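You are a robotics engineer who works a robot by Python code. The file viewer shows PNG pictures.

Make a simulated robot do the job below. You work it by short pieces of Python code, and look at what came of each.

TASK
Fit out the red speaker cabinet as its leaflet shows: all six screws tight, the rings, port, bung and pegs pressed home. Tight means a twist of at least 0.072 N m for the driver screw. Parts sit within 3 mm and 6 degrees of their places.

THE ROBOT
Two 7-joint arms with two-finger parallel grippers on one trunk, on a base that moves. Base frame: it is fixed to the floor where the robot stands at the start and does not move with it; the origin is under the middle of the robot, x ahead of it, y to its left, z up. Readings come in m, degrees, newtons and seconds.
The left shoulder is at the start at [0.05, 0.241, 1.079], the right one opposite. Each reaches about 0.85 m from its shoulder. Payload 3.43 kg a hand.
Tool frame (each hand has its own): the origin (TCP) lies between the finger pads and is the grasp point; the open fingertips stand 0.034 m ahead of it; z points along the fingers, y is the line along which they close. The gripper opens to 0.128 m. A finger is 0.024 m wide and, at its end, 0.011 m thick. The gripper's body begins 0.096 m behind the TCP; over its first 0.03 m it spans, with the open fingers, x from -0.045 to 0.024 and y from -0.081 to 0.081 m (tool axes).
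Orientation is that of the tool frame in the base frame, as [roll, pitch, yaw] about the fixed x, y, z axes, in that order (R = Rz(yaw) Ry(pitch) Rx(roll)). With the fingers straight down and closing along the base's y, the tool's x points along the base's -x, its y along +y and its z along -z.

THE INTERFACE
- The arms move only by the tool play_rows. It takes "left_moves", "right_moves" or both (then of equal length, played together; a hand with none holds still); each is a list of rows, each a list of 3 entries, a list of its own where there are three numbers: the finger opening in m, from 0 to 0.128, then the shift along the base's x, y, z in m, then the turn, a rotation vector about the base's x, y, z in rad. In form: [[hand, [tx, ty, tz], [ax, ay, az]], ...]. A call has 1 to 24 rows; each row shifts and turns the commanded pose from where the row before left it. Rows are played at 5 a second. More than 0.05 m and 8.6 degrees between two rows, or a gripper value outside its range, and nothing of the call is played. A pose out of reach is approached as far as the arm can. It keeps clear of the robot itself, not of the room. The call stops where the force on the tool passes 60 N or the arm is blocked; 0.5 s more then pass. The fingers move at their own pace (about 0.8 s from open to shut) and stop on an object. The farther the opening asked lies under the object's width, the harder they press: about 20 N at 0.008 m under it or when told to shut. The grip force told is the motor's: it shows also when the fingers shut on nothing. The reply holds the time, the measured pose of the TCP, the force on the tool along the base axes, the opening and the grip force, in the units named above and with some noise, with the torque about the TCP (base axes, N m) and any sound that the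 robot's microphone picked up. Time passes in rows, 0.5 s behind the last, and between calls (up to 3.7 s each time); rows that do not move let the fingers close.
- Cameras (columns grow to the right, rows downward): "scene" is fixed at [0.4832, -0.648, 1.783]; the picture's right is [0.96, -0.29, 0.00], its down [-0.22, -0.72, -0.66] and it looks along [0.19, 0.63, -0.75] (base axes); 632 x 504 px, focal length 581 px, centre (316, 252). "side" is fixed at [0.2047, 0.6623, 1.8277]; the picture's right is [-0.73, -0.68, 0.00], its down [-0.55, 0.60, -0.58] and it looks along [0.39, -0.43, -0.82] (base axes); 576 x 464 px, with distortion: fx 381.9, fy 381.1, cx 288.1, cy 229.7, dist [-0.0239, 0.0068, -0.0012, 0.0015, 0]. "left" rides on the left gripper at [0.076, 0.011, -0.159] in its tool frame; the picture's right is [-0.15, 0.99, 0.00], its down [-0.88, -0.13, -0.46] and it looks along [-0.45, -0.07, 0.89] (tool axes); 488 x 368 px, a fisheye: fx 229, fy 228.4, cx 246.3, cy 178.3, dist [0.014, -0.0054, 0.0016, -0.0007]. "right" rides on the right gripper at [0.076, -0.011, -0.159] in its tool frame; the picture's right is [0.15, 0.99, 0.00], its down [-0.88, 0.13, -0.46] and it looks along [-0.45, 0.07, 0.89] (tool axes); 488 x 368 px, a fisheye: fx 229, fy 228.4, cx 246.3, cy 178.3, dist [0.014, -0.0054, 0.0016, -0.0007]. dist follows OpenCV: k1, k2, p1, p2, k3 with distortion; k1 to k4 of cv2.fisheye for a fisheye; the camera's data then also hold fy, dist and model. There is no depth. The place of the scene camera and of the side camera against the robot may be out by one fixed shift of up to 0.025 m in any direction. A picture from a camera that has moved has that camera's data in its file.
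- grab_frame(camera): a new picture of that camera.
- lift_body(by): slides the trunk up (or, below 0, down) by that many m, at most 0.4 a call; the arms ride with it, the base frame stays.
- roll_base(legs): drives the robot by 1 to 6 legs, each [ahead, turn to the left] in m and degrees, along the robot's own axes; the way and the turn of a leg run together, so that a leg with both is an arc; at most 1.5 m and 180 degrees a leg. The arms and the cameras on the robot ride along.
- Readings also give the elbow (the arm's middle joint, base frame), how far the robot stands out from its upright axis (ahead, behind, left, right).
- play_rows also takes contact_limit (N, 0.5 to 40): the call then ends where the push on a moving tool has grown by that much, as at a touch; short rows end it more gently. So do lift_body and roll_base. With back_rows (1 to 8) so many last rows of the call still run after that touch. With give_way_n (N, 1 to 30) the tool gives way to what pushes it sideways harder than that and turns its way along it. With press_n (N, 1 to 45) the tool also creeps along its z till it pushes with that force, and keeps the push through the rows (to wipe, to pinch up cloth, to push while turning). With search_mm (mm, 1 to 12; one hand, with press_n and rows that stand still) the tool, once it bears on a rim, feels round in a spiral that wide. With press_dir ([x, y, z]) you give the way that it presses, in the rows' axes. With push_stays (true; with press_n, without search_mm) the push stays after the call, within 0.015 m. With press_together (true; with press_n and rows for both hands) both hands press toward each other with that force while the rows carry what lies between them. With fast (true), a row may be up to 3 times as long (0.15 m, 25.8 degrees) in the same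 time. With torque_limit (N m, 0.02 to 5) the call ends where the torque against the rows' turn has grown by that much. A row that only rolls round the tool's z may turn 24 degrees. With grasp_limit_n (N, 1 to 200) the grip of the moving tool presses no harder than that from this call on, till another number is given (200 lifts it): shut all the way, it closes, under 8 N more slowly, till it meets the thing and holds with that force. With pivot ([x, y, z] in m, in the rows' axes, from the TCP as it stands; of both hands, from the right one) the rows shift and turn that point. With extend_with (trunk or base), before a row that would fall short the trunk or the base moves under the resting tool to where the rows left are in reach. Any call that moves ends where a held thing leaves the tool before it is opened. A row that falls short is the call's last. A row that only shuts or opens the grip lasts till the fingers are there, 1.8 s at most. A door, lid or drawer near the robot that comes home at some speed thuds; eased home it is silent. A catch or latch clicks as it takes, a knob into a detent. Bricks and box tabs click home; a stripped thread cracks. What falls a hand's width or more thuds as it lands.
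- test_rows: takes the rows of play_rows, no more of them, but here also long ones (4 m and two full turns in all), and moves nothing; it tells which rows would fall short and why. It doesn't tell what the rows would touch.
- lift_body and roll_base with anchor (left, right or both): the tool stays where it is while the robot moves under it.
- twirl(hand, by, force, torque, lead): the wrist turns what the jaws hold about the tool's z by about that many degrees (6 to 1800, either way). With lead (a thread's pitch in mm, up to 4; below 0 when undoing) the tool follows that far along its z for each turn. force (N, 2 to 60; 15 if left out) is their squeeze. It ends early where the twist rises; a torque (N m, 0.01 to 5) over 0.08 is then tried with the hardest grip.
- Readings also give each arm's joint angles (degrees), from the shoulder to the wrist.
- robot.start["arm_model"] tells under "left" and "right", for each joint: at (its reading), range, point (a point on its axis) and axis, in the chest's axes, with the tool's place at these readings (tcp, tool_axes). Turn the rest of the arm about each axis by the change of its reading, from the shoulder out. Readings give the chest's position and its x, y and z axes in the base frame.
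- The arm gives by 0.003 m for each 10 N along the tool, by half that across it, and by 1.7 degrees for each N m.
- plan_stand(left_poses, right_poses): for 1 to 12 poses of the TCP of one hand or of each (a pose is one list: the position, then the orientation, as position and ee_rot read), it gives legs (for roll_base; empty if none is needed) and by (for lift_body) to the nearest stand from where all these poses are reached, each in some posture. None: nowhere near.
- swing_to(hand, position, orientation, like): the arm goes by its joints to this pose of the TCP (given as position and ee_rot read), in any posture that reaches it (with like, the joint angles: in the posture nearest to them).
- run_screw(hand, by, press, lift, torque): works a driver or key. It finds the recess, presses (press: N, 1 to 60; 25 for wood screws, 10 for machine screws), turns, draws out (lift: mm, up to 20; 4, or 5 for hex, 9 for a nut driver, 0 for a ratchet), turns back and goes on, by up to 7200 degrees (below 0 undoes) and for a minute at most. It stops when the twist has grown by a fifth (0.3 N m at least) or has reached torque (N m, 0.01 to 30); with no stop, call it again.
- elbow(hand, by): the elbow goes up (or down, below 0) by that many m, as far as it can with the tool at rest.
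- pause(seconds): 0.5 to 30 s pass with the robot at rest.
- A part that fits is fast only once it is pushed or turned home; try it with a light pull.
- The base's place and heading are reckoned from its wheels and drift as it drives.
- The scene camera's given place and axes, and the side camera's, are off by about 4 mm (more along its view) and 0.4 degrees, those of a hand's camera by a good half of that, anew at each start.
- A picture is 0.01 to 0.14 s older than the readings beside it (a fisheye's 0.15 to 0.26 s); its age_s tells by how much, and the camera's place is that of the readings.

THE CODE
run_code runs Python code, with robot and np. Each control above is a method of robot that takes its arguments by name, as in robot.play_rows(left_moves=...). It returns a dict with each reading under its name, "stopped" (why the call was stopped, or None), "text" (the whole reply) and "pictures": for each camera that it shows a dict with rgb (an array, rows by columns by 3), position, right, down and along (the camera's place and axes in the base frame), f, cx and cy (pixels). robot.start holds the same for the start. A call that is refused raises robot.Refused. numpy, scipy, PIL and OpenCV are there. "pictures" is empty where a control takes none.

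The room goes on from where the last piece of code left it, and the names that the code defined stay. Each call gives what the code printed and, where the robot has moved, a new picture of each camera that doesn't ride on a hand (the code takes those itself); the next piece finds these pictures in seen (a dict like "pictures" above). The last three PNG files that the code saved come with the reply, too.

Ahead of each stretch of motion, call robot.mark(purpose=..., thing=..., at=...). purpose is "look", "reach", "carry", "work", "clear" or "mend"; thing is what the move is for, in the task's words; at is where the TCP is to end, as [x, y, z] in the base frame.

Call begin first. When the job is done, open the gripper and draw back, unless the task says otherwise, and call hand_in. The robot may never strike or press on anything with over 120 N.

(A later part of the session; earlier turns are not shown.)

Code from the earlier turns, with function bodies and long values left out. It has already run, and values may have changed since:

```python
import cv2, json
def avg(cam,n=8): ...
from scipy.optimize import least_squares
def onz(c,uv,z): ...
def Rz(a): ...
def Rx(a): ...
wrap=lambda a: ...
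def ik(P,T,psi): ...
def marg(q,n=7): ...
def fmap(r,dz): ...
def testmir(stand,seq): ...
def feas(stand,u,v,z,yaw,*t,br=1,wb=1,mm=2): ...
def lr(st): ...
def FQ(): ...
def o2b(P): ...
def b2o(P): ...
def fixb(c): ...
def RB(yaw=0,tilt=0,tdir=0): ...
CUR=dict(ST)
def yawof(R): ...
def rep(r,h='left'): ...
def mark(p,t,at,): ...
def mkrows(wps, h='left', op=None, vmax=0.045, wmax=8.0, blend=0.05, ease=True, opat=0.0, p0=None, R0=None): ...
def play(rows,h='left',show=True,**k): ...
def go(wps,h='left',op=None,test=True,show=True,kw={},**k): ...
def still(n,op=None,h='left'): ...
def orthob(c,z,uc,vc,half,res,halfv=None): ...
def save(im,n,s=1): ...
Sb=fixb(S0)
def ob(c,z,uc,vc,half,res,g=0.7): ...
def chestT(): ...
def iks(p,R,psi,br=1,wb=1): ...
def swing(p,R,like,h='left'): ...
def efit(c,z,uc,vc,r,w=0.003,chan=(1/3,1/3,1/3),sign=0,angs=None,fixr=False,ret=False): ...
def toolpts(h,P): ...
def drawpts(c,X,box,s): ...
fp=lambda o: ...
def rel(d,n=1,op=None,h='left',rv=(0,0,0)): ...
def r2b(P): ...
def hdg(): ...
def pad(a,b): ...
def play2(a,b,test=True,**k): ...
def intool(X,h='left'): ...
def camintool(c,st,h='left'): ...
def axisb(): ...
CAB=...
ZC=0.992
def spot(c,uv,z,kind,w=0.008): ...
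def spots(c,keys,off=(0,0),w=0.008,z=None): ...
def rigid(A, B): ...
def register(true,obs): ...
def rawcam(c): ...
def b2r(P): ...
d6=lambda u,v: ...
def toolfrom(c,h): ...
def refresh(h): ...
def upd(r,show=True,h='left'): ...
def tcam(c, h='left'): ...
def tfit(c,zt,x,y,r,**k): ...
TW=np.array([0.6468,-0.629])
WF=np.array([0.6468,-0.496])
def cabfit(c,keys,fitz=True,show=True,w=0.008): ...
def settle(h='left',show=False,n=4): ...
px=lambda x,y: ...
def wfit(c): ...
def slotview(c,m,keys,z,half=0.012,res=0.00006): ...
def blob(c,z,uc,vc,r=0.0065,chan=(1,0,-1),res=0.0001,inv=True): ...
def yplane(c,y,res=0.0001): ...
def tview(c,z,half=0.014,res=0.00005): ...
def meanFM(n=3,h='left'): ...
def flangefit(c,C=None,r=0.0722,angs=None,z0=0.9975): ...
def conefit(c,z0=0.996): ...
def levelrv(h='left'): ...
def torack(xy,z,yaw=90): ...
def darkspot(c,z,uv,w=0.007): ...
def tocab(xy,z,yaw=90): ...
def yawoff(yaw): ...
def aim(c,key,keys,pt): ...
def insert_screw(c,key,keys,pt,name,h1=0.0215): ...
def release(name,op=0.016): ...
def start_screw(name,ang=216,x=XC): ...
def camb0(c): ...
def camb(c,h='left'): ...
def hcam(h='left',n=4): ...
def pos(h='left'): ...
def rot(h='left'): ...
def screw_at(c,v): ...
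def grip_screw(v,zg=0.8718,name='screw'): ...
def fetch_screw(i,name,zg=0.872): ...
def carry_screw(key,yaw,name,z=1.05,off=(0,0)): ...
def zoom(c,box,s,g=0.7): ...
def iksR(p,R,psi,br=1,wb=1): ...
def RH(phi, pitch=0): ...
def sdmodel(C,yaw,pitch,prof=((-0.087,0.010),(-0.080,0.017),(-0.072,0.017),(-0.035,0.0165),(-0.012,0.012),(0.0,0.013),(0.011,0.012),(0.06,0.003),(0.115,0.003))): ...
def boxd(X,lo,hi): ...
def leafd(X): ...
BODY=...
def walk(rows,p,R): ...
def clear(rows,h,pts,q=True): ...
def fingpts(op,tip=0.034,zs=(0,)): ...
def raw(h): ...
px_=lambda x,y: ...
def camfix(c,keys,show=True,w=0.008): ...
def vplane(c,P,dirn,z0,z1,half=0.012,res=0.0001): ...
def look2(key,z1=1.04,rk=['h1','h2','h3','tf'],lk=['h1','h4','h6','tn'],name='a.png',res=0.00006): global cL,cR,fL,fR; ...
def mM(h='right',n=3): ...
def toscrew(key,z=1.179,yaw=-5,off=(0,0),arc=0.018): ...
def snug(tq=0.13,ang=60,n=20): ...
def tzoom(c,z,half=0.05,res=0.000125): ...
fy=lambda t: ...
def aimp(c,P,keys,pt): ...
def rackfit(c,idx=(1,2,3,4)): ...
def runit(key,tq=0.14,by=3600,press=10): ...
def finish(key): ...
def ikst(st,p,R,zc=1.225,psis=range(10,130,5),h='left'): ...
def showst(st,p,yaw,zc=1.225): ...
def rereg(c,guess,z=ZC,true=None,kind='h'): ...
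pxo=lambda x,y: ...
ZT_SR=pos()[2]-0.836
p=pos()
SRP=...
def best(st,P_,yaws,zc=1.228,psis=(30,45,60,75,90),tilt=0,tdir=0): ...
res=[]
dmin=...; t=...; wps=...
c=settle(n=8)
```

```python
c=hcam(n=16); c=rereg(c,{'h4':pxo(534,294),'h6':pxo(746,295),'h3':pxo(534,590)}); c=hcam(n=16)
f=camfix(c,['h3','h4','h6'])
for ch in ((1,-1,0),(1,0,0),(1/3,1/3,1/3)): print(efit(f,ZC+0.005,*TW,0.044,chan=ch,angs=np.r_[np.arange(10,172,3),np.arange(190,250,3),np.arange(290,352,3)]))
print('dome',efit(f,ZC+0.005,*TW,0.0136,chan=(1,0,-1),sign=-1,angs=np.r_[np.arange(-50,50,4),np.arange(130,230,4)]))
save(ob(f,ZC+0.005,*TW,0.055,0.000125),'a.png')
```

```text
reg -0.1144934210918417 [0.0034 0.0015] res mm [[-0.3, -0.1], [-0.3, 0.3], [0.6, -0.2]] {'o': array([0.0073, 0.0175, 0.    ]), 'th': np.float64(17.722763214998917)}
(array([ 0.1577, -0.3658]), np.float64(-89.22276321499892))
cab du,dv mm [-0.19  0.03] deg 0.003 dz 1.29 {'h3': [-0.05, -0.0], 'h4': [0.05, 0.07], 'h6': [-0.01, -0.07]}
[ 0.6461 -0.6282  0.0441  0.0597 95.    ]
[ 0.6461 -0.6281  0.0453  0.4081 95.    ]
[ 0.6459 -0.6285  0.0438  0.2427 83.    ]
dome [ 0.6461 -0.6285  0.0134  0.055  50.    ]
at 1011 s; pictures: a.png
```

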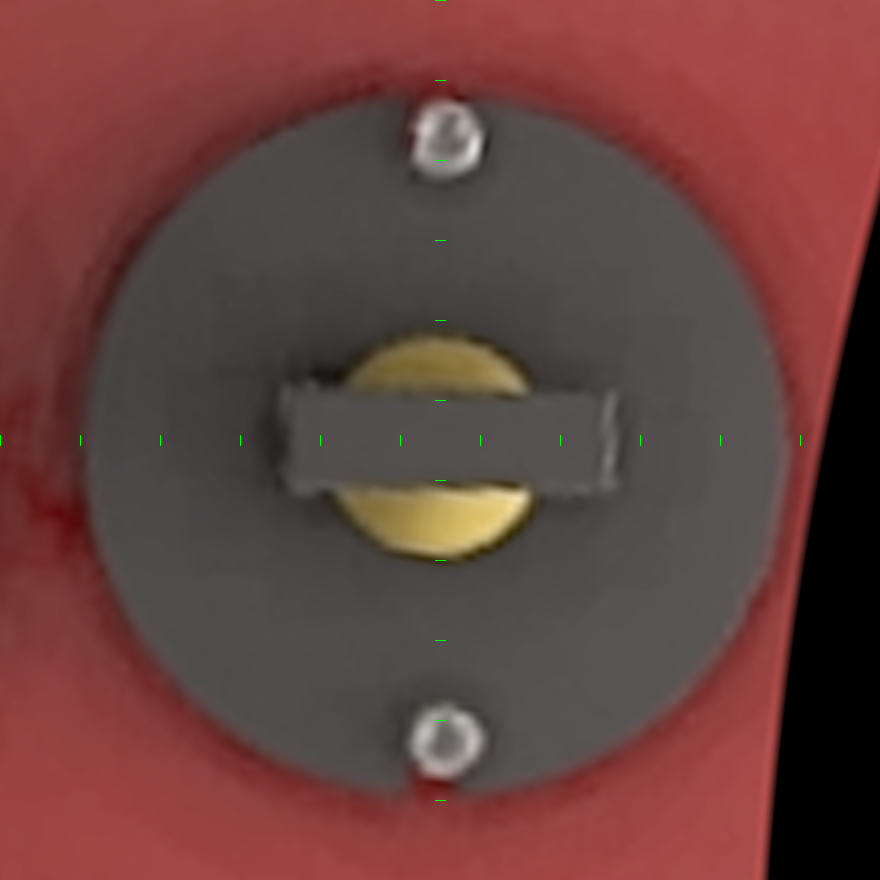

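```python
TWa=np.array([0.6461,-0.6283]); ptS=[-0.0007,0.0001,0.0347]
mark('carry','small trim ring',(*TWa,1.03))
r=go([((TWa[0],TWa[1]-0.0007,1.078),RB(90)),((TWa[0],TWa[1]-0.0007,1.046),RB(90))],blend=0.015,vmax=0.035)
c=settle(n=12); d,h,q=aimp(c,TWa,['h5','h6'],ptS); save(c['rgb'],'a.png',2)
S=camfix(fixb(avg('scene',12)),['h1','h3','h5']); save(zoom(S,(420,340,560,460),6),'b.png')
```

```text
t 1012.4 stop: None | p [ 0.6434 -0.6295  1.0464] rpy [-0.1  0.2 90.2] open 0.0988 grip 19.7 F [ 0.3 -0.5 -1.4] M [ 0.019 -0.006 -0.01 ] 
   q [63.4, 110.0, -59.1, 122.7, -79.9, 89.9, 14.5] elb [ 0.7  -0.33  1.27] chest [ 0.1605 -0.3665  1.2281]
   * left joints allow a turn about the tool's z of : [180.0, -160.0]
   * stops so far : 1
cab du,dv mm [-2.36 -1.2 ] deg 0.149 dz 1.57 {'h5': [0.0, 0.0], 'h6': [0.0, 0.0]}
aim [ 0.77 -0.77] point over baffle 18.1 yaw err -90.03
cab du,dv mm [0.31 0.21] deg -0.004 dz -0.52 {'h1': [-0.04, 0.01], 'h3': [0.1, -0.02], 'h5': [-0.06, 0.02]}
at 1013 s; pictures: scene, side, a.png, b.png
```

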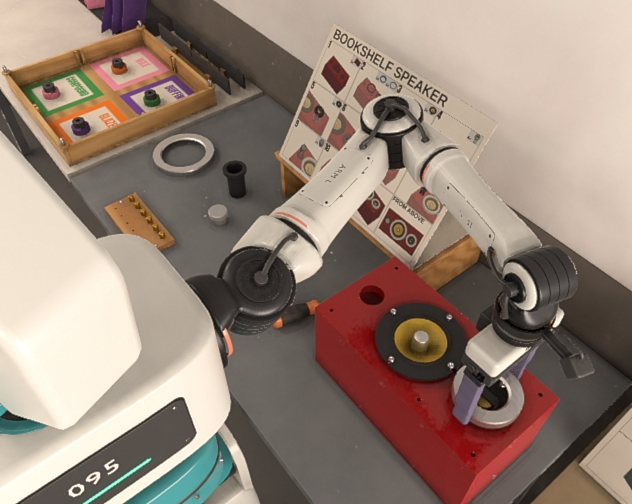

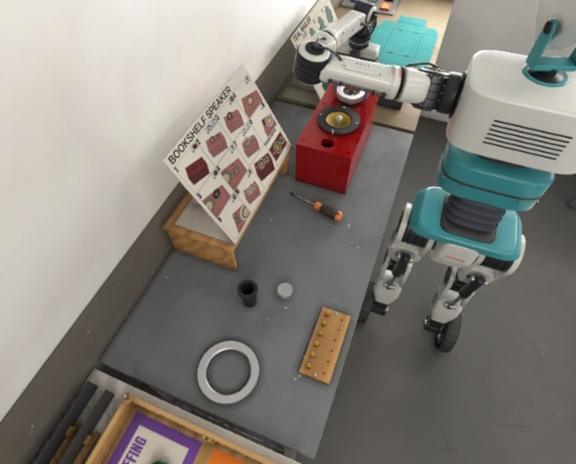

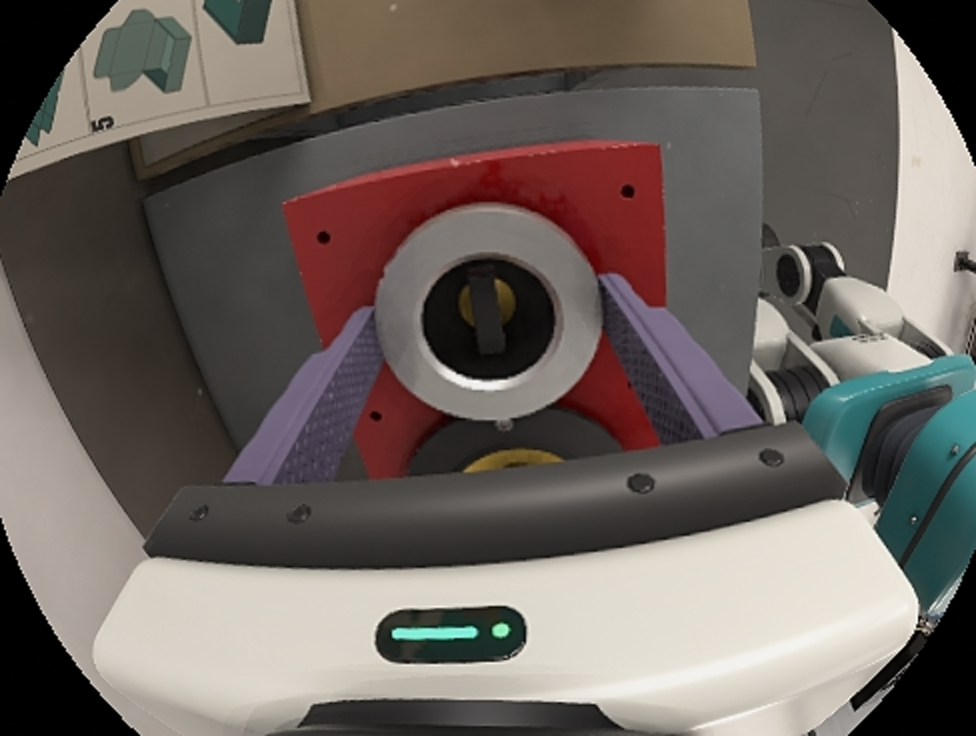

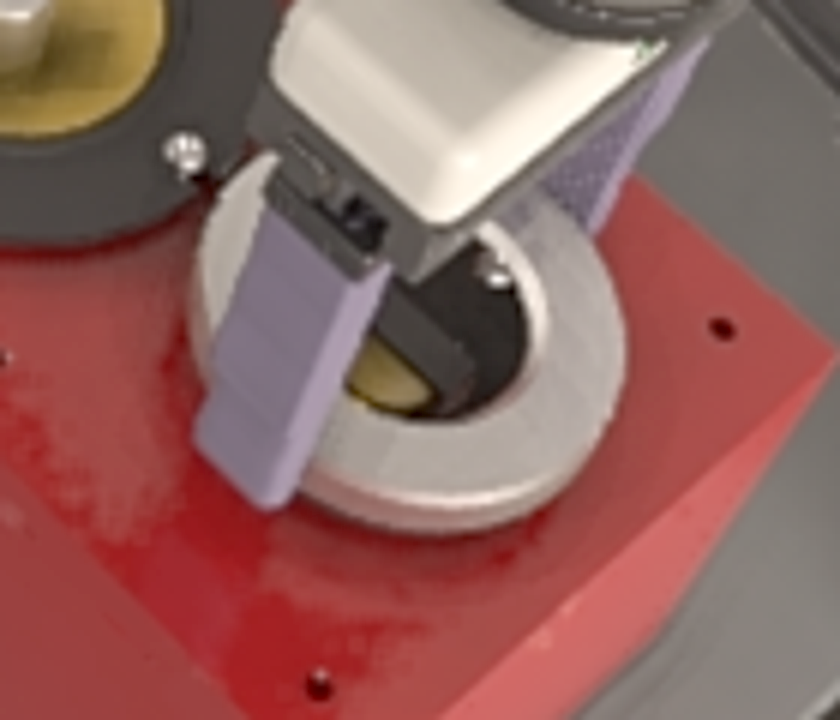

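```python
f=camfix(c,['h5','h6','h4']); zr=ZC+0.032
S=camfix(fixb(avg('scene',16)),['h1','h5','h6'])
def joint(obs,x0):
    # obs: list of (cam,pixels,dz,ri): points on circles sharing centre; radii r[ri]
    def fn(x):
        return np.concatenate([np.hypot(*(onz(cc,pp,x[2]+dz)[:,:2]-x[:2]).T)-x[3+ri] for cc,pp,dz,ri in obs])*1000
    s=least_squares(fn,x0,loss='cauchy',f_scale=0.2,x_scale=0.001); return s.x,np.median(np.abs(s.fun))
o1,p1=efit(f,zr,*TWa,0.0495,angs=np.r_[np.arange(30,150,3)],chan=(0,1,0),sign=-1,ret=True)   # far side: top edge is the outline
o1b,p1b=efit(f,zr,*TWa,0.0285,chan=(0,1,0),sign=1,ret=True)
o2_,p2=efit(S,zr,*TWa,0.0495,angs=np.r_[np.arange(-80,-25,2),np.arange(100,125,2)],chan=(0,1,0),sign=-1,ret=True)
o2b_,p2b=efit(S,zr,*TWa,0.0285,angs=np.r_[np.arange(-160,-20,3)],chan=(0,1,0),sign=1,ret=True)
print(o1,o1b,o2_,o2b_,sep='\n')
print(joint([(f,p1b,-0.003,0),(S,p2b,-0.003,0)],[*TWa,zr,0.0285]))
print(joint([(f,p1b,-0.003,0),(S,p2b,-0.003,0),(f,p1,0,1),(S,p2,0,1)],[*TWa,zr,0.0285,0.0495]))
p_,R_=toolfrom(f,'left'); print(p_+R_.apply([-0.0007,0.0001,ZT_SR]))
save(np.hstack([ob(f,zr,*TWa,0.06,0.0002),ob(S,zr,*TWa,0.06,0.0002)]),'a.png')
```

```text
cab du,dv mm [-2.26 -1.22] deg 0.108 dz 1.26 {'h5': [-0.08, -0.01], 'h6': [0.09, -0.14], 'h4': [-0.01, 0.25]}
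cab du,dv mm [0.39 0.21] deg 0.007 dz -0.52 {'h1': [-0.01, -0.0], 'h5': [0.01, -0.01], 'h6': [-0.0, 0.01]}
[ 0.6455 -0.6272  0.0494  0.1053 40.    ]
[ 0.6452 -0.6282  0.0285  0.102  90.    ]
[ 0.6456 -0.6279  0.0499  0.1048 41.    ]
[ 0.6442 -0.6277  0.0292  0.2008 47.    ]
(array([ 0.6453, -0.6277,  1.0255,  0.0288]), np.float64(0.15327759381953548))
(array([ 0.6454, -0.6276,  1.0248,  0.0289,  0.0493]), np.float64(0.23103295678286728))
[ 0.6453 -0.6275  1.0244]
at 1013 s; pictures: a.png
```

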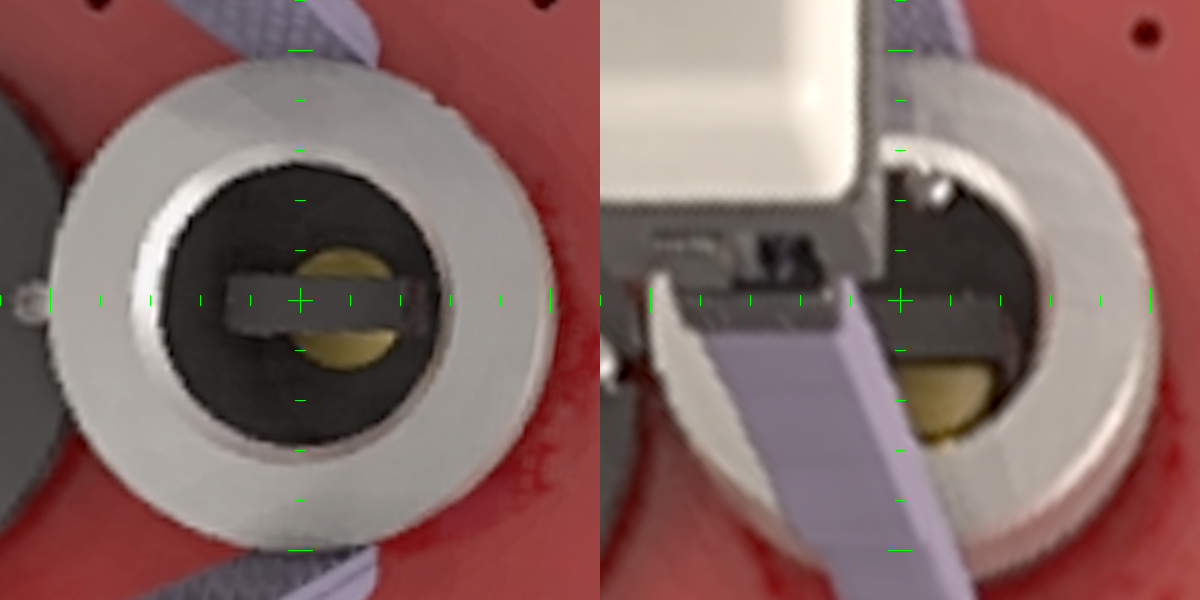

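```python
KS=['h5','h6','h4']
r=play(rel((0.0008,-0.0008,-0.009),3),show=False,contact_limit=3)
c=settle(n=8); d,h,q=aimp(c,TWa,KS,ptS)
r=play(rel((d[0],d[1],-0.001),1)+rel((0,0,-0.011),11),contact_limit=3)
c=settle(n=8); d,h,q=aimp(c,TWa,KS,ptS); print(CUR['left_mean force'],CUR['left_moment'])
print(tfit(c,ZT_SR,0,0,0.0285))
```

```text
cab du,dv mm [ 0.05 -1.19] deg -0.062 dz 1.75 {'h5': [-0.03, -0.04], 'h6': [0.12, -0.02], 'h4': [-0.08, 0.1]}
aim [-0.37  0.23] point over baffle 9.8 yaw err -90.07
t 1017.4 stop: stopped in row 12 (left hand): the force on the tool changed by as much as was asked; the commanded pose now lies on the row's line, as far along as the tool got | p [ 0.6461 -0.6302  1.0248] rpy [-0.1  0.1 89.9] open 0.0988 grip 20.3 F [ 2.2  0.2 -0.9] M [-0.024  0.123 -0.06 ] 
   q [63.6, 109.8, -62.9, 122.8, -81.9, 87.0, 14.2] elb [ 0.69 -0.34  1.27] chest [ 0.1597 -0.3667  1.2268]
   * left joints allow a turn about the tool's z of : [180.0, -160.0]
   * heard : snap
   * stops so far : 1
   * stopped in row 12 (left hand) : the force on the tool changed by as much as was asked; the commanded pose now lies on the row's line, as far along as the tool got
cab du,dv mm [-0.48 -1.29] deg -0.145 dz -1.21 {'h5': [-0.05, 0.05], 'h6': [-0.04, -0.14], 'h4': [0.1, 0.08]}
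aim [-0.76 -0.02] point over baffle -0.7 yaw err -90.06
[0.45, 0.81, -1.28] [-0.01, -0.06, 0.05]
[ 0.0002  0.0002  0.0285  0.175  88.    ]
at 1018 s; pictures: scene, side
```

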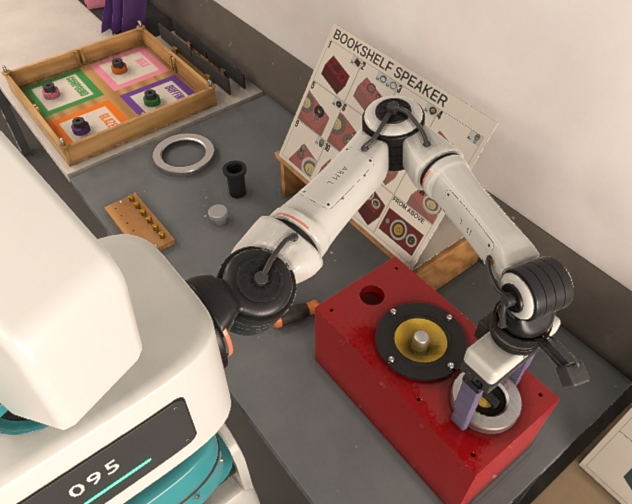

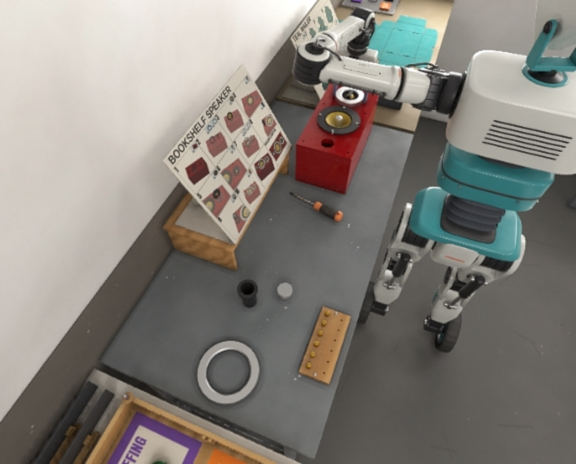

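```python
def presspull(name,pn=12,pull=0.004,lim=5):
    mark('work',name,pos())
    r=play(still(4),press_n=pn); z0=pos()[2]; F0=CUR['left_mean force'][2]
    return r
r=presspull('small trim ring'); c=hcam(n=8); d,h,q=aimp(c,TWa,KS,ptS)
def pulltest(name,dz,n=6):
    mark('work',name,pos()+[0,0,dz])
    r=play(rel((0,0,dz),n)+still(3),contact_limit=25); print('pull F',CUR['left_mean force']); return r
F0=CUR['left_mean force'][2]; dz=(F0+5.0)*0.0003; print(dz)
r=pulltest('small trim ring',dz); c=hcam(n=8); d,h,q=aimp(c,TWa,KS,ptS)
```

```text
t 1018.9 stop: None | p [ 0.647  -0.6317  1.0248] rpy [-0.3  0.4 89.8] open 0.0988 grip 19.6 F [ 1.1  1.5 11.4] M [ 0.041  0.029 -0.17 ] 
   q [63.3, 109.8, -63.2, 122.8, -82.2, 86.4, 14.0] elb [ 0.7  -0.33  1.27] chest [ 0.1579 -0.3652  1.2279]
   * left_mean force : [0.5, 1.84, 8.32]
   * right_mean force : [0.29, -0.1, 0.06]
   * left joints allow a turn about the tool's z of : [180.0, -160.0]
   * stops so far : 1
cab du,dv mm [ 0.15 -2.73] deg -0.049 dz 0.11 {'h5': [-0.08, -0.04], 'h6': [0.15, -0.1], 'h4': [-0.06, 0.28]}
aim [-0.91  0.17] point over baffle -2.0 yaw err -89.8
0.0039959999999999996
t 1020.9 stop: None | p [ 0.647  -0.6316  1.0248] rpy [-0.3  0.4 89.8] open 0.0987 grip 20.2 F [ 2.2 -0.7  3. ] M [-0.059 -0.055 -0.13 ] 
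   q [63.3, 109.9, -63.0, 123.1, -82.2, 86.4, 14.2] elb [ 0.7  -0.33  1.27] chest [ 0.1603 -0.3651  1.2275]
   * left_mean force : [2.3, 0.39, 2.37]
   * right_mean force : [0.0, 0.11, -0.21]
   * left joints allow a turn about the tool's z of : [180.0, -160.0]
   * stops so far : 1
pull F [2.3, 0.39, 2.37]
cab du,dv mm [ 0.17 -2.66] deg -0.073 dz 0.07 {'h5': [-0.08, -0.03], 'h6': [0.14, -0.11], 'h4': [-0.05, 0.31]}
aim [-0.92  0.22] point over baffle -1.9 yaw err -89.88
at 1021 s; pictures: scene, side
```

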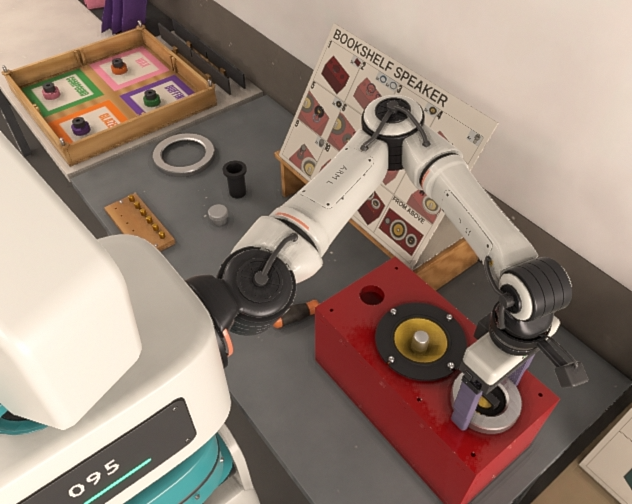

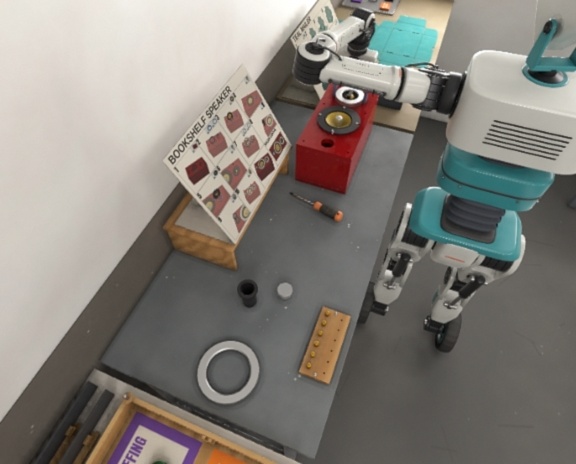

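```python
r=pulltest('small trim ring',0.0026,4); c=hcam(n=8); d,h,q=aimp(c,TWa,KS,ptS); print(tfit(c,ZT_SR,0,0,0.0285))
```

```text
t 1022.5 stop: None | p [ 0.6469 -0.6311  1.0249] rpy [-0.3  0.1 89.8] open 0.0987 grip 20.0 F [-1.4  0.3 -6.2] M [-0.005 -0.114 -0.11 ] 
   q [63.2, 109.8, -62.8, 122.9, -82.1, 86.7, 14.2] elb [ 0.7  -0.34  1.28] chest [ 0.1604 -0.3654  1.2275]
   * left_mean force : [-0.52, -0.24, -6.01]
   * right_mean force : [-0.17, 0.21, 0.0]
   * left joints allow a turn about the tool's z of : [180.0, -160.0]
   * stops so far : 1
pull F [-0.52, -0.24, -6.01]
cab du,dv mm [ 0.12 -2.02] deg -0.033 dz 0.14 {'h5': [-0.05, -0.02], 'h6': [0.08, -0.08], 'h4': [-0.03, 0.15]}
aim [-0.89  0.15] point over baffle -2.0 yaw err -89.84
[-0.0004  0.0001  0.0287  0.1062 87.    ]
at 1023 s; pictures: scene, side
```

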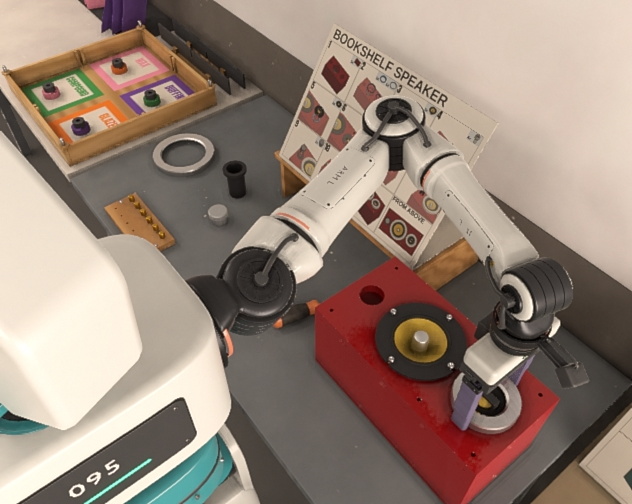

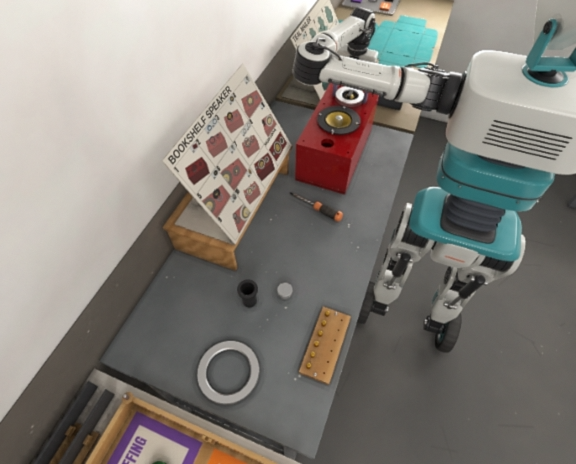

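```python
TRV=r2b([0.18,0.47,1.085]); print(TRV)
mark('clear','small trim ring',TRV)
r=play(rel((0,0,-0.0015),1)+still(2,op=0.116),show=False)
p=pos(); r=go([((p[0],p[1],1.075),None),(TRV,RB(85))],blend=0.025,op=0.046,opat=1.1,vmax=0.035)
c=settle(n=12); f=camfix(c,['h3','h4','h6']); save(c['rgb'],'a.png',2)
print(efit(f,ZC+0.0105,*TW,0.0285,chan=(0,1,0),sign=1),efit(f,ZC+0.0135,*TW,0.0495,chan=(0,1,0),sign=-1,angs=np.arange(-60,240,3)))
for ch in ((1,-1,0),): print('woofer',efit(f,ZC+0.005,*WF,0.072,chan=ch,angs=np.r_[np.arange(-80,-10,3),np.arange(190,260,3)]))
print('cone',efit(f,ZC+0.005,*WF,0.041,chan=(1,0,-1),sign=-1))
save(ob(f,ZC+0.005,0.6468,-0.55,0.14,0.0003),'b.png'); print(axisb())
```

```text
[ 0.63   -0.5395  1.085 ]
t 1025.4 stop: None | p [ 0.6299 -0.5401  1.0852] rpy [-0.3  0.1 85.2] open 0.0464 grip 0.1 F [ 0.2 -0.8  0. ] M [0.013 0.006 0.02 ] 
   q [72.3, 128.6, -59.1, 134.0, -70.7, 94.2, 3.6] elb [ 0.65 -0.24  1.29] chest [ 0.1601 -0.3652  1.227 ]
   * left joints allow a turn about the tool's z of : [180.0, -180.0]
   * stops so far : 1
cab du,dv mm [-0.71 -0.31] deg 0.003 dz 0.36 {'h3': [-0.07, 0.02], 'h4': [0.13, 0.06], 'h6': [-0.05, -0.1]}
[ 0.6471 -0.629   0.0289  0.0546 74.    ] [  0.6469  -0.6289   0.0492   0.109  100.    ]
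woofer [ 0.6462 -0.4971  0.0717  0.1148 48.    ]
cone [ 0.646  -0.497   0.0411  0.1016 78.    ]
(array([ 0.1576, -0.3659]), np.float64(-89.22276321499892))
at 1026 s; pictures: scene, side, a.png, b.png
```

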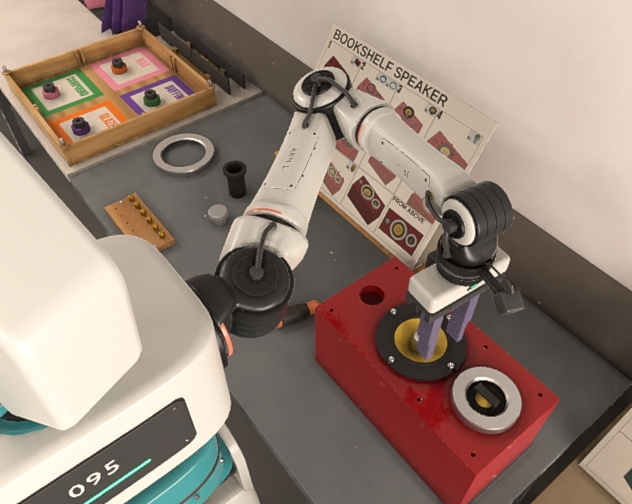

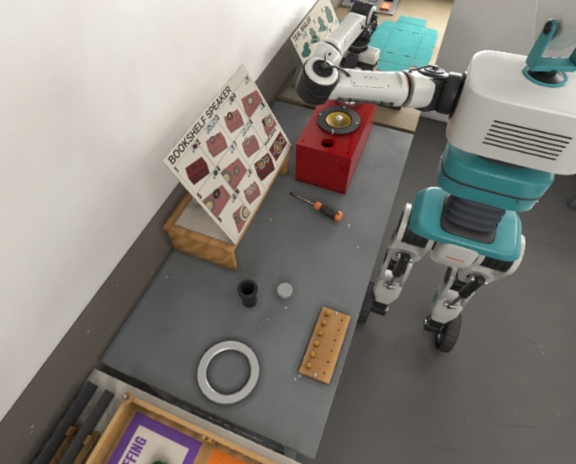

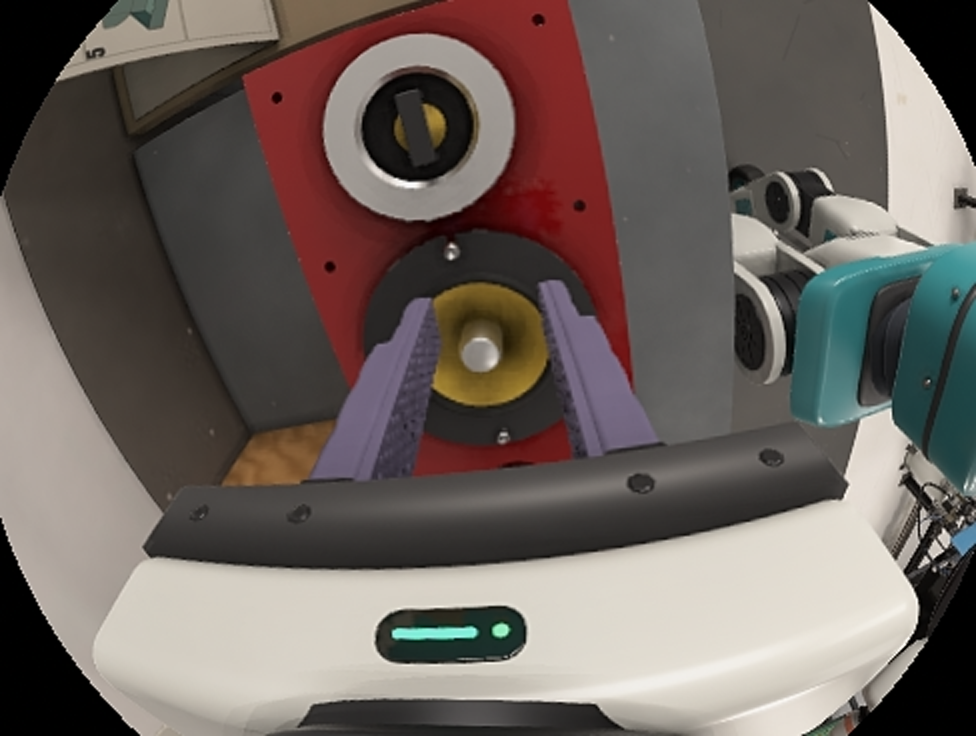

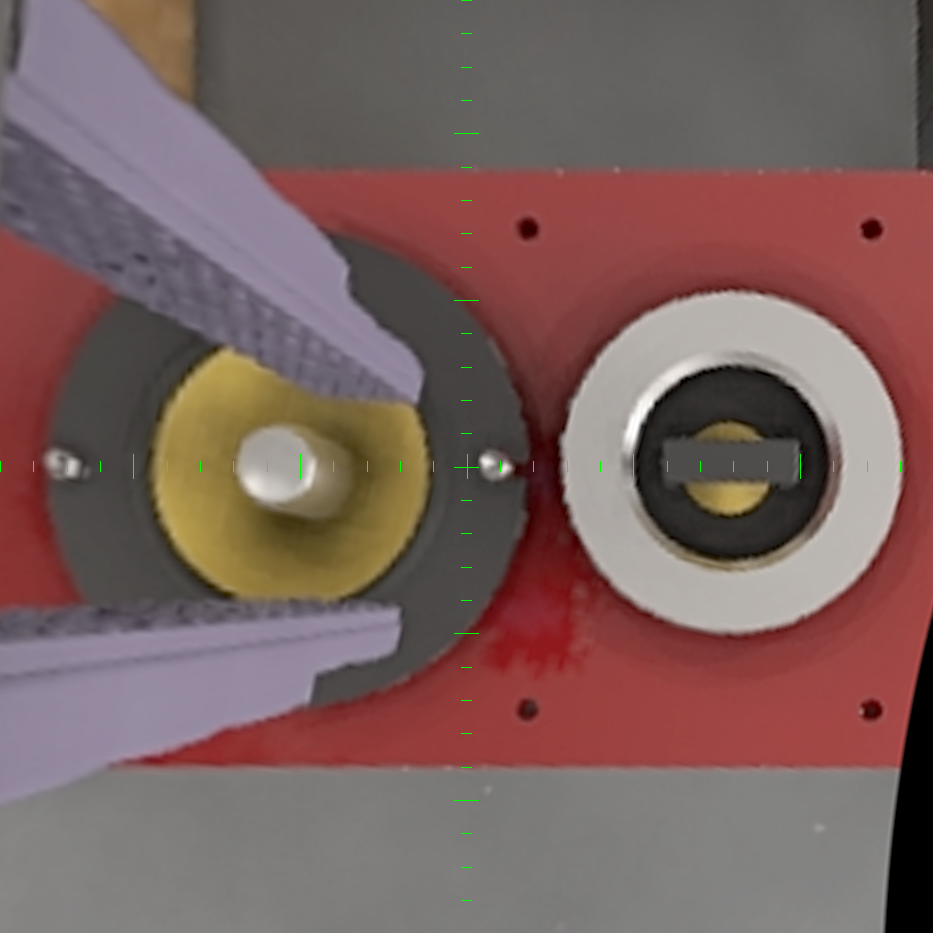

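```python
mark('reach','large trim ring',(0.63,0.283,0.9))
r=upd(robot.roll_base(legs=[[0.05,64.0]])); print(axisb())
c=settle(n=12); save(c['rgb'],'a.png',2); save(ob(c,0.8365,0.6,-0.05,0.3,0.00075),'b.png')
```

```text
t 1029.1 stop: None | p [ 0.529  -0.0419  1.0844] rpy [ -0.    0.1 152.3] open 0.0464 grip 0.0 F [ 0.3  0.  -0.5] M [0.003 0.01  0.01 ] 
   q [72.3, 128.7, -59.3, 133.8, -70.6, 94.2, 3.3] elb [0.26 0.09 1.29] chest [ 0.1852 -0.4062  1.2274]
   * stops so far : 1
(array([ 0.1822, -0.4049]), np.float64(-22.322763214998915))
at 1030 s; pictures: scene, side, a.png, b.png
```

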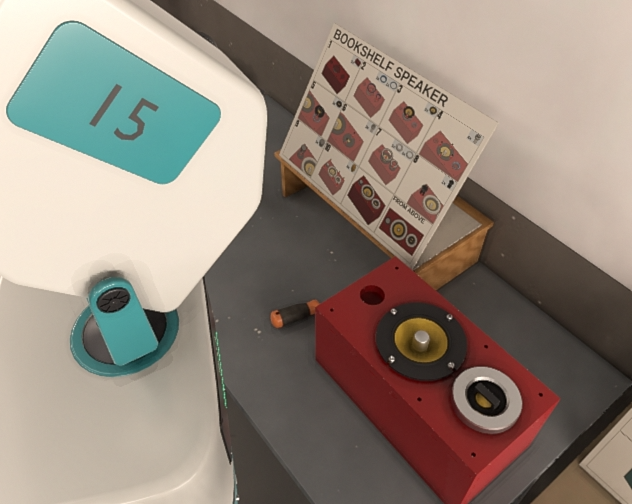

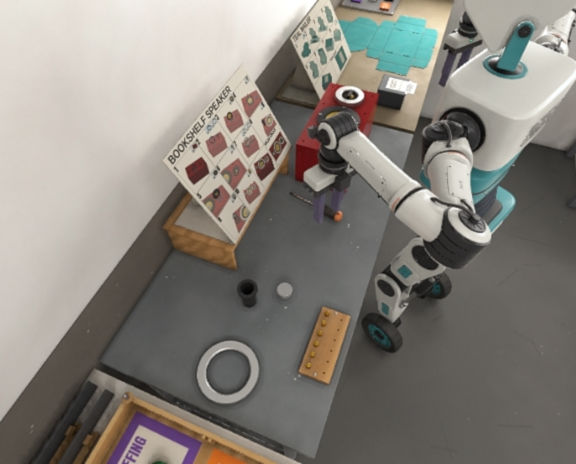

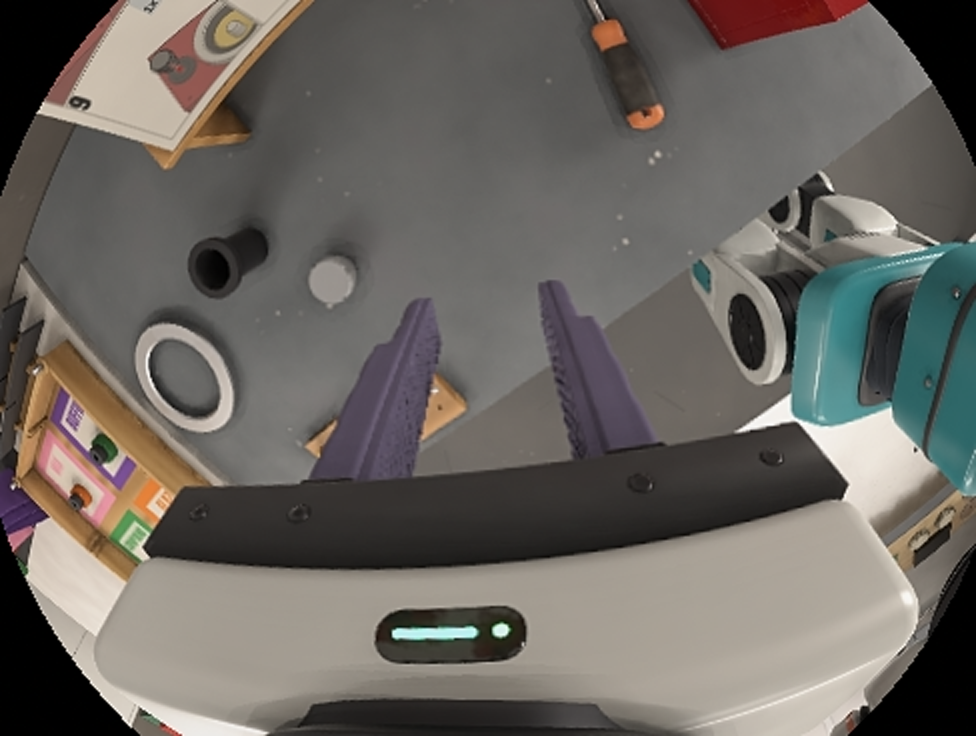

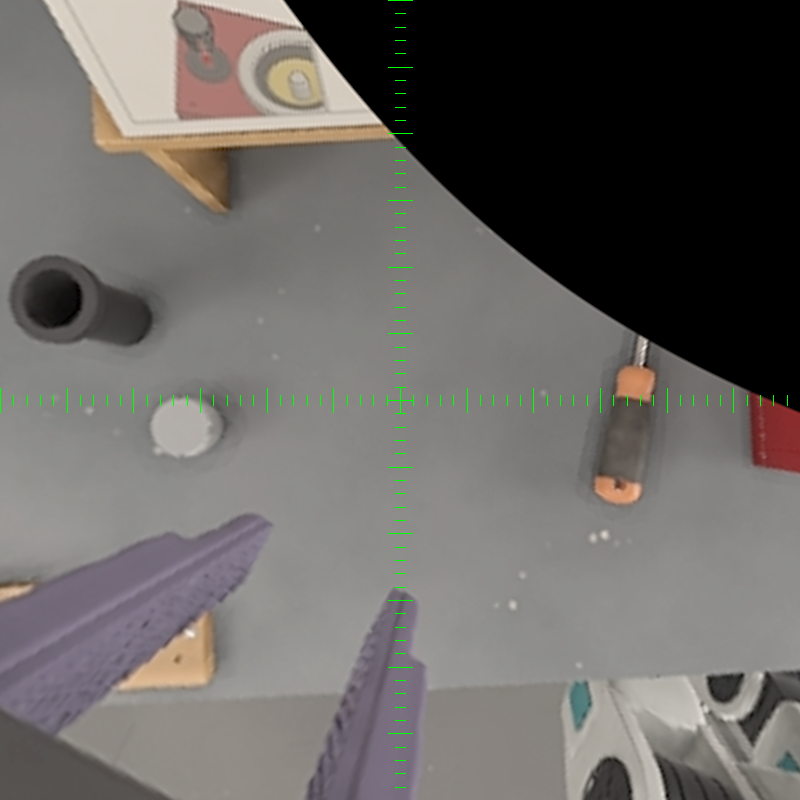

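```python
a0=np.array(axisb()[0]); g=lambda p:Rz(np.radians(2.9))[:2,:2]@(np.array(p)-a0)+a0
LRt=efit(fixb(avg('side',12)),0.836,0.661,0.341,0.0775,w=0.004); LRs=efit(Sb,0.836,0.661,0.341,0.0775,w=0.004); print(LRt,LRs)
true=[(0.609,0.085),(0.695,0.139),(0.661,0.341),(0.6265,-0.2495)]
o=[efit(c,0.853,*g(true[0]),0.0215,w=0.005),efit(c,0.898,*g(true[1]),0.0275,w=0.005,sign=1,angs=np.arange(-30,210,4)),efit(c,0.836,*g(true[2]),0.0775,w=0.006,sign=-1)]
print(o,[g(t) for t in true])
obs=[x[:2] for x in o]+[np.array([0.9-382*0.00075,0.25-636*0.00075])]
register(true,obs); print(axisb(),pos(),yawof(rot()))
c=hcam(n=8); save(ob(c,0.836,0.661,0.341,0.1,0.00025),'a.png')
```

```text
[ 0.6614  0.3402  0.0774  0.1057 90.    ] [ 0.6601  0.3377  0.077   0.201  82.    ]
[array([ 0.58  ,  0.1064,  0.0212,  0.4047, 86.    ]), array([ 0.6628,  0.1652,  0.0279,  0.15  , 60.    ]), array([ 0.6192,  0.3621,  0.0767,  0.3121, 90.    ])] [array([0.5837, 0.106 ]), array([0.6668, 0.1642]), array([0.6227, 0.3643]), array([ 0.6181, -0.2272])]
reg 2.8044616453187845 [-0.0244 -0.0088] res mm [[-0.2, -0.5], [0.2, -1.2], [-0.0, 2.1], [0.1, -0.4]] {'o': array([-0.0132,  0.0017,  0.    ]), 'th': np.float64(20.527224860317702)}
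(array([ 0.1869, -0.4057]), np.float64(-25.027224860317702)) [ 0.5512 -0.0598  1.0843] [ -0.0301   0.0161 149.4704]
at 1030 s; pictures: a.png
```

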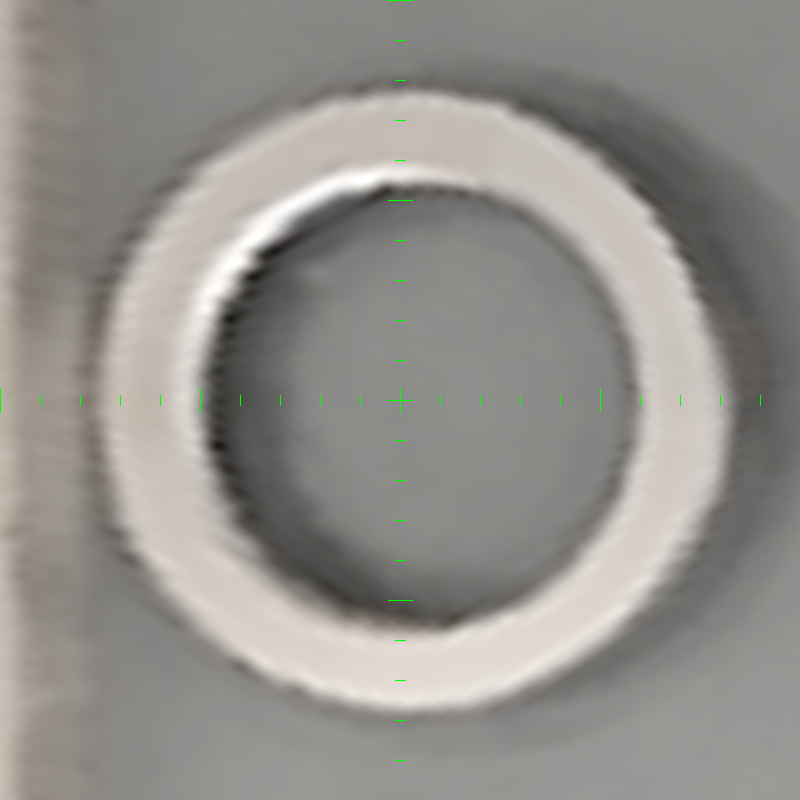

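```python
LR=np.array([0.661,0.340]); dn=np.array([np.cos(np.radians(59.5)),np.sin(np.radians(59.5))]); PB=LR-0.066*dn; RLr=RB(149.5)
mark('reach','large trim ring',(*PB,0.86))
r=go([((0.615,0.23,0.96),RLr),((*PB,0.915),RLr),((*PB,0.882),RLr)],op=0.042,blend=0.05)
c=settle(n=12); save(c['rgb'],'a.png',2)
zt=pos()[2]-0.836
im=cv2.convertScaleAbs((orthob(tcam(c),zt,0,-0.055,0.09,0.0002,0.11)/255.)**.7*255); save(im,'b.png')
print(zt,tfit(c,zt,0,-0.066,0.0775,angs=np.r_[np.arange(-175,55,3)],sign=-1),tfit(c,zt+0.003,0,-0.066,0.0555,angs=np.r_[np.arange(-175,45,3)],sign=1))
```

```text
t 1032.3 stop: None | p [0.628  0.2835 0.8821] rpy [  0.    0.  149.5] open 0.0428 grip 0.0 F [-0.4  0.1 -0.6] M [0.035 0.008 0.03 ] 
   q [84.2, 102.4, -119.4, 43.5, -62.4, 67.7, -70.2] elb [0.42 0.09 1.22] chest [ 0.1887 -0.4058  1.2279]
   * left joints allow a turn about the tool's z of : [100.0, -240.0]
   * stops so far : 1
0.04629341269927967 [-0.0018 -0.066   0.0768  0.092  72.    ] [-0.0017 -0.0661  0.0558  0.0935 71.    ]
at 1033 s; pictures: scene, side, a.png, b.png
```

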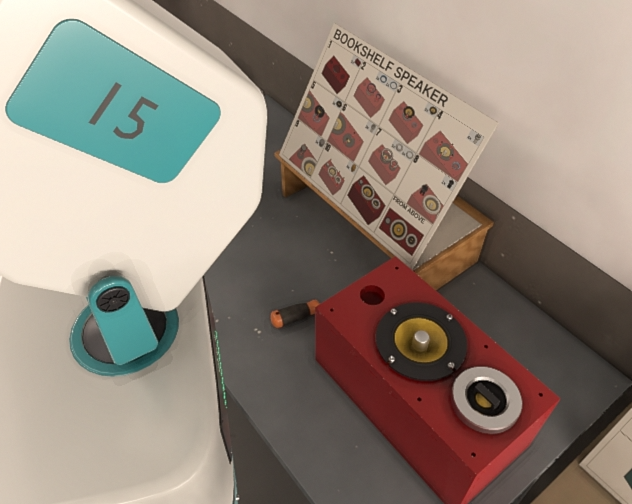

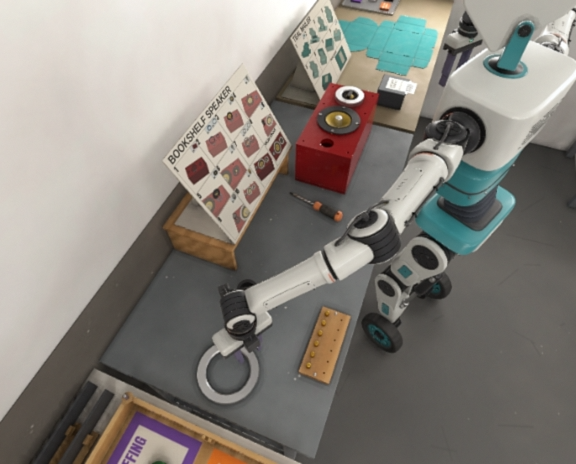

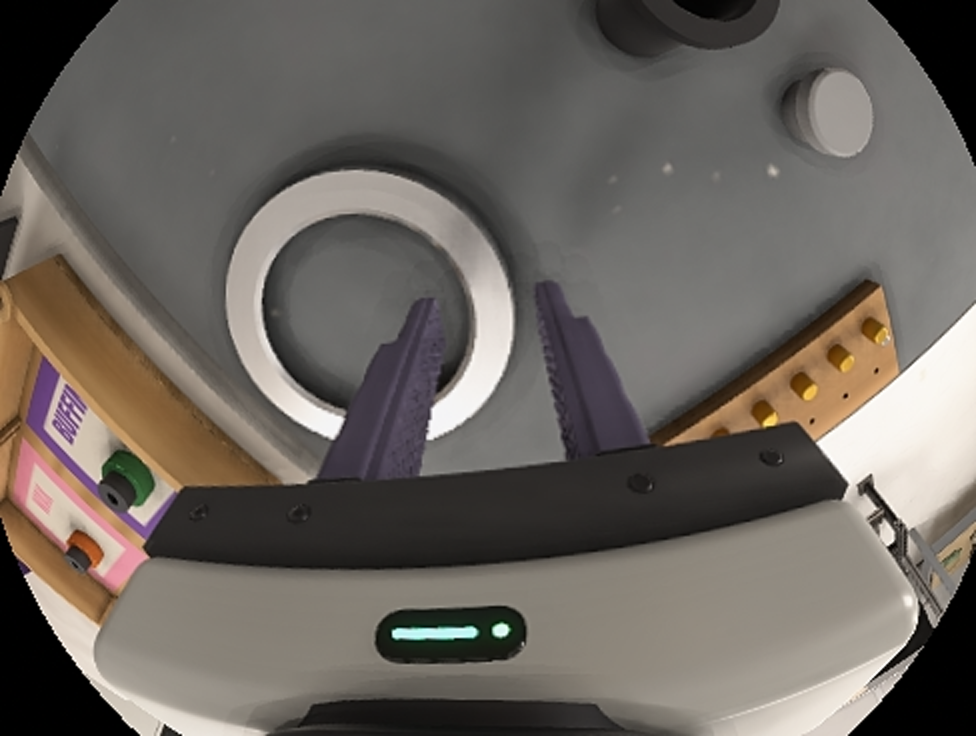

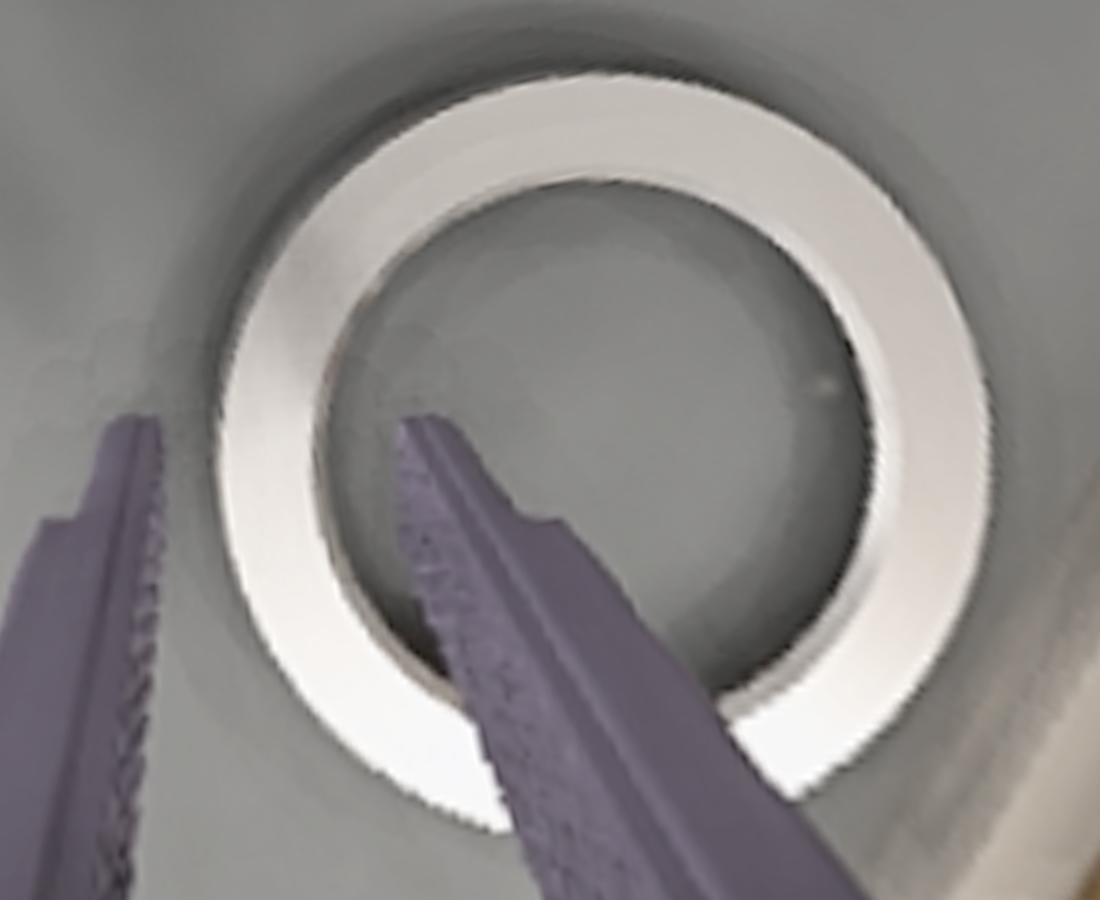

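```python
d=rot().apply([-0.0021,-0.0002,0]); d[2]=0.859-pos()[2]
r=play(rel(d*0.7,2,op=0.036)+rel(d*0.3,2,op=0.036),contact_limit=4)
if not r['stopped']: r=play(still(2,op=0.0))
c=hcam(n=12); ZT_LR=pos()[2]-0.836; cLR0=c
def lrfit(c,zt=None):
    zt=ZT_LR if zt is None else zt
    o,po=tfit(c,zt,0,-0.066,0.0768,angs=np.r_[np.arange(-172,50,3)],sign=-1,chan=(0,1,0),ret=True); i_,pi_=tfit(c,zt+0.003,0,-0.066,0.0558,angs=np.r_[np.arange(-172,40,3)],sign=1,chan=(0,1,0),ret=True)
    print(o,i_); return po,pi_
print(ZT_LR); po0,pi0=lrfit(c); save(c['rgb'],'a.png',2)
```

```text
t 1034.2 stop: None | p [0.6259 0.2851 0.8604] rpy [  0.   -0.2 149.4] open 0.0364 grip 0.0 F [-0.1  0.6  0. ] M [ 0.    0.   -0.01] 
   q [87.7, 100.0, -129.5, 40.7, -55.8, 64.5, -72.8] elb [0.43 0.09 1.22] chest [ 0.1896 -0.4074  1.2255]
   * left joints allow a turn about the tool's z of : [100.0, -250.0]
   * stops so far : 1
t 1035.5 stop: None | p [0.6258 0.285  0.8604] rpy [  0.1  -0.2 149.4] open 0.0224 grip 20.6 F [ 0.4 -0.8  1. ] M [-0.033  0.055 -0.04 ] 
   q [87.8, 99.9, -129.7, 40.6, -55.7, 64.6, -72.9] elb [0.43 0.09 1.21] chest [ 0.1895 -0.4073  1.2255]
   * left_mean force : [0.08, -0.07, 0.07]
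   * right_mean force : [-0.11, 0.01, -0.1]
   * left joints allow a turn about the tool's z of : [100.0, -250.0]
   * stops so far : 1
0.024419418734304643
[-0.0004 -0.0671  0.0773  0.0752 72.    ] [-0.0003 -0.0671  0.0561  0.0821 71.    ]
at 1036 s; pictures: scene, side, a.png
```

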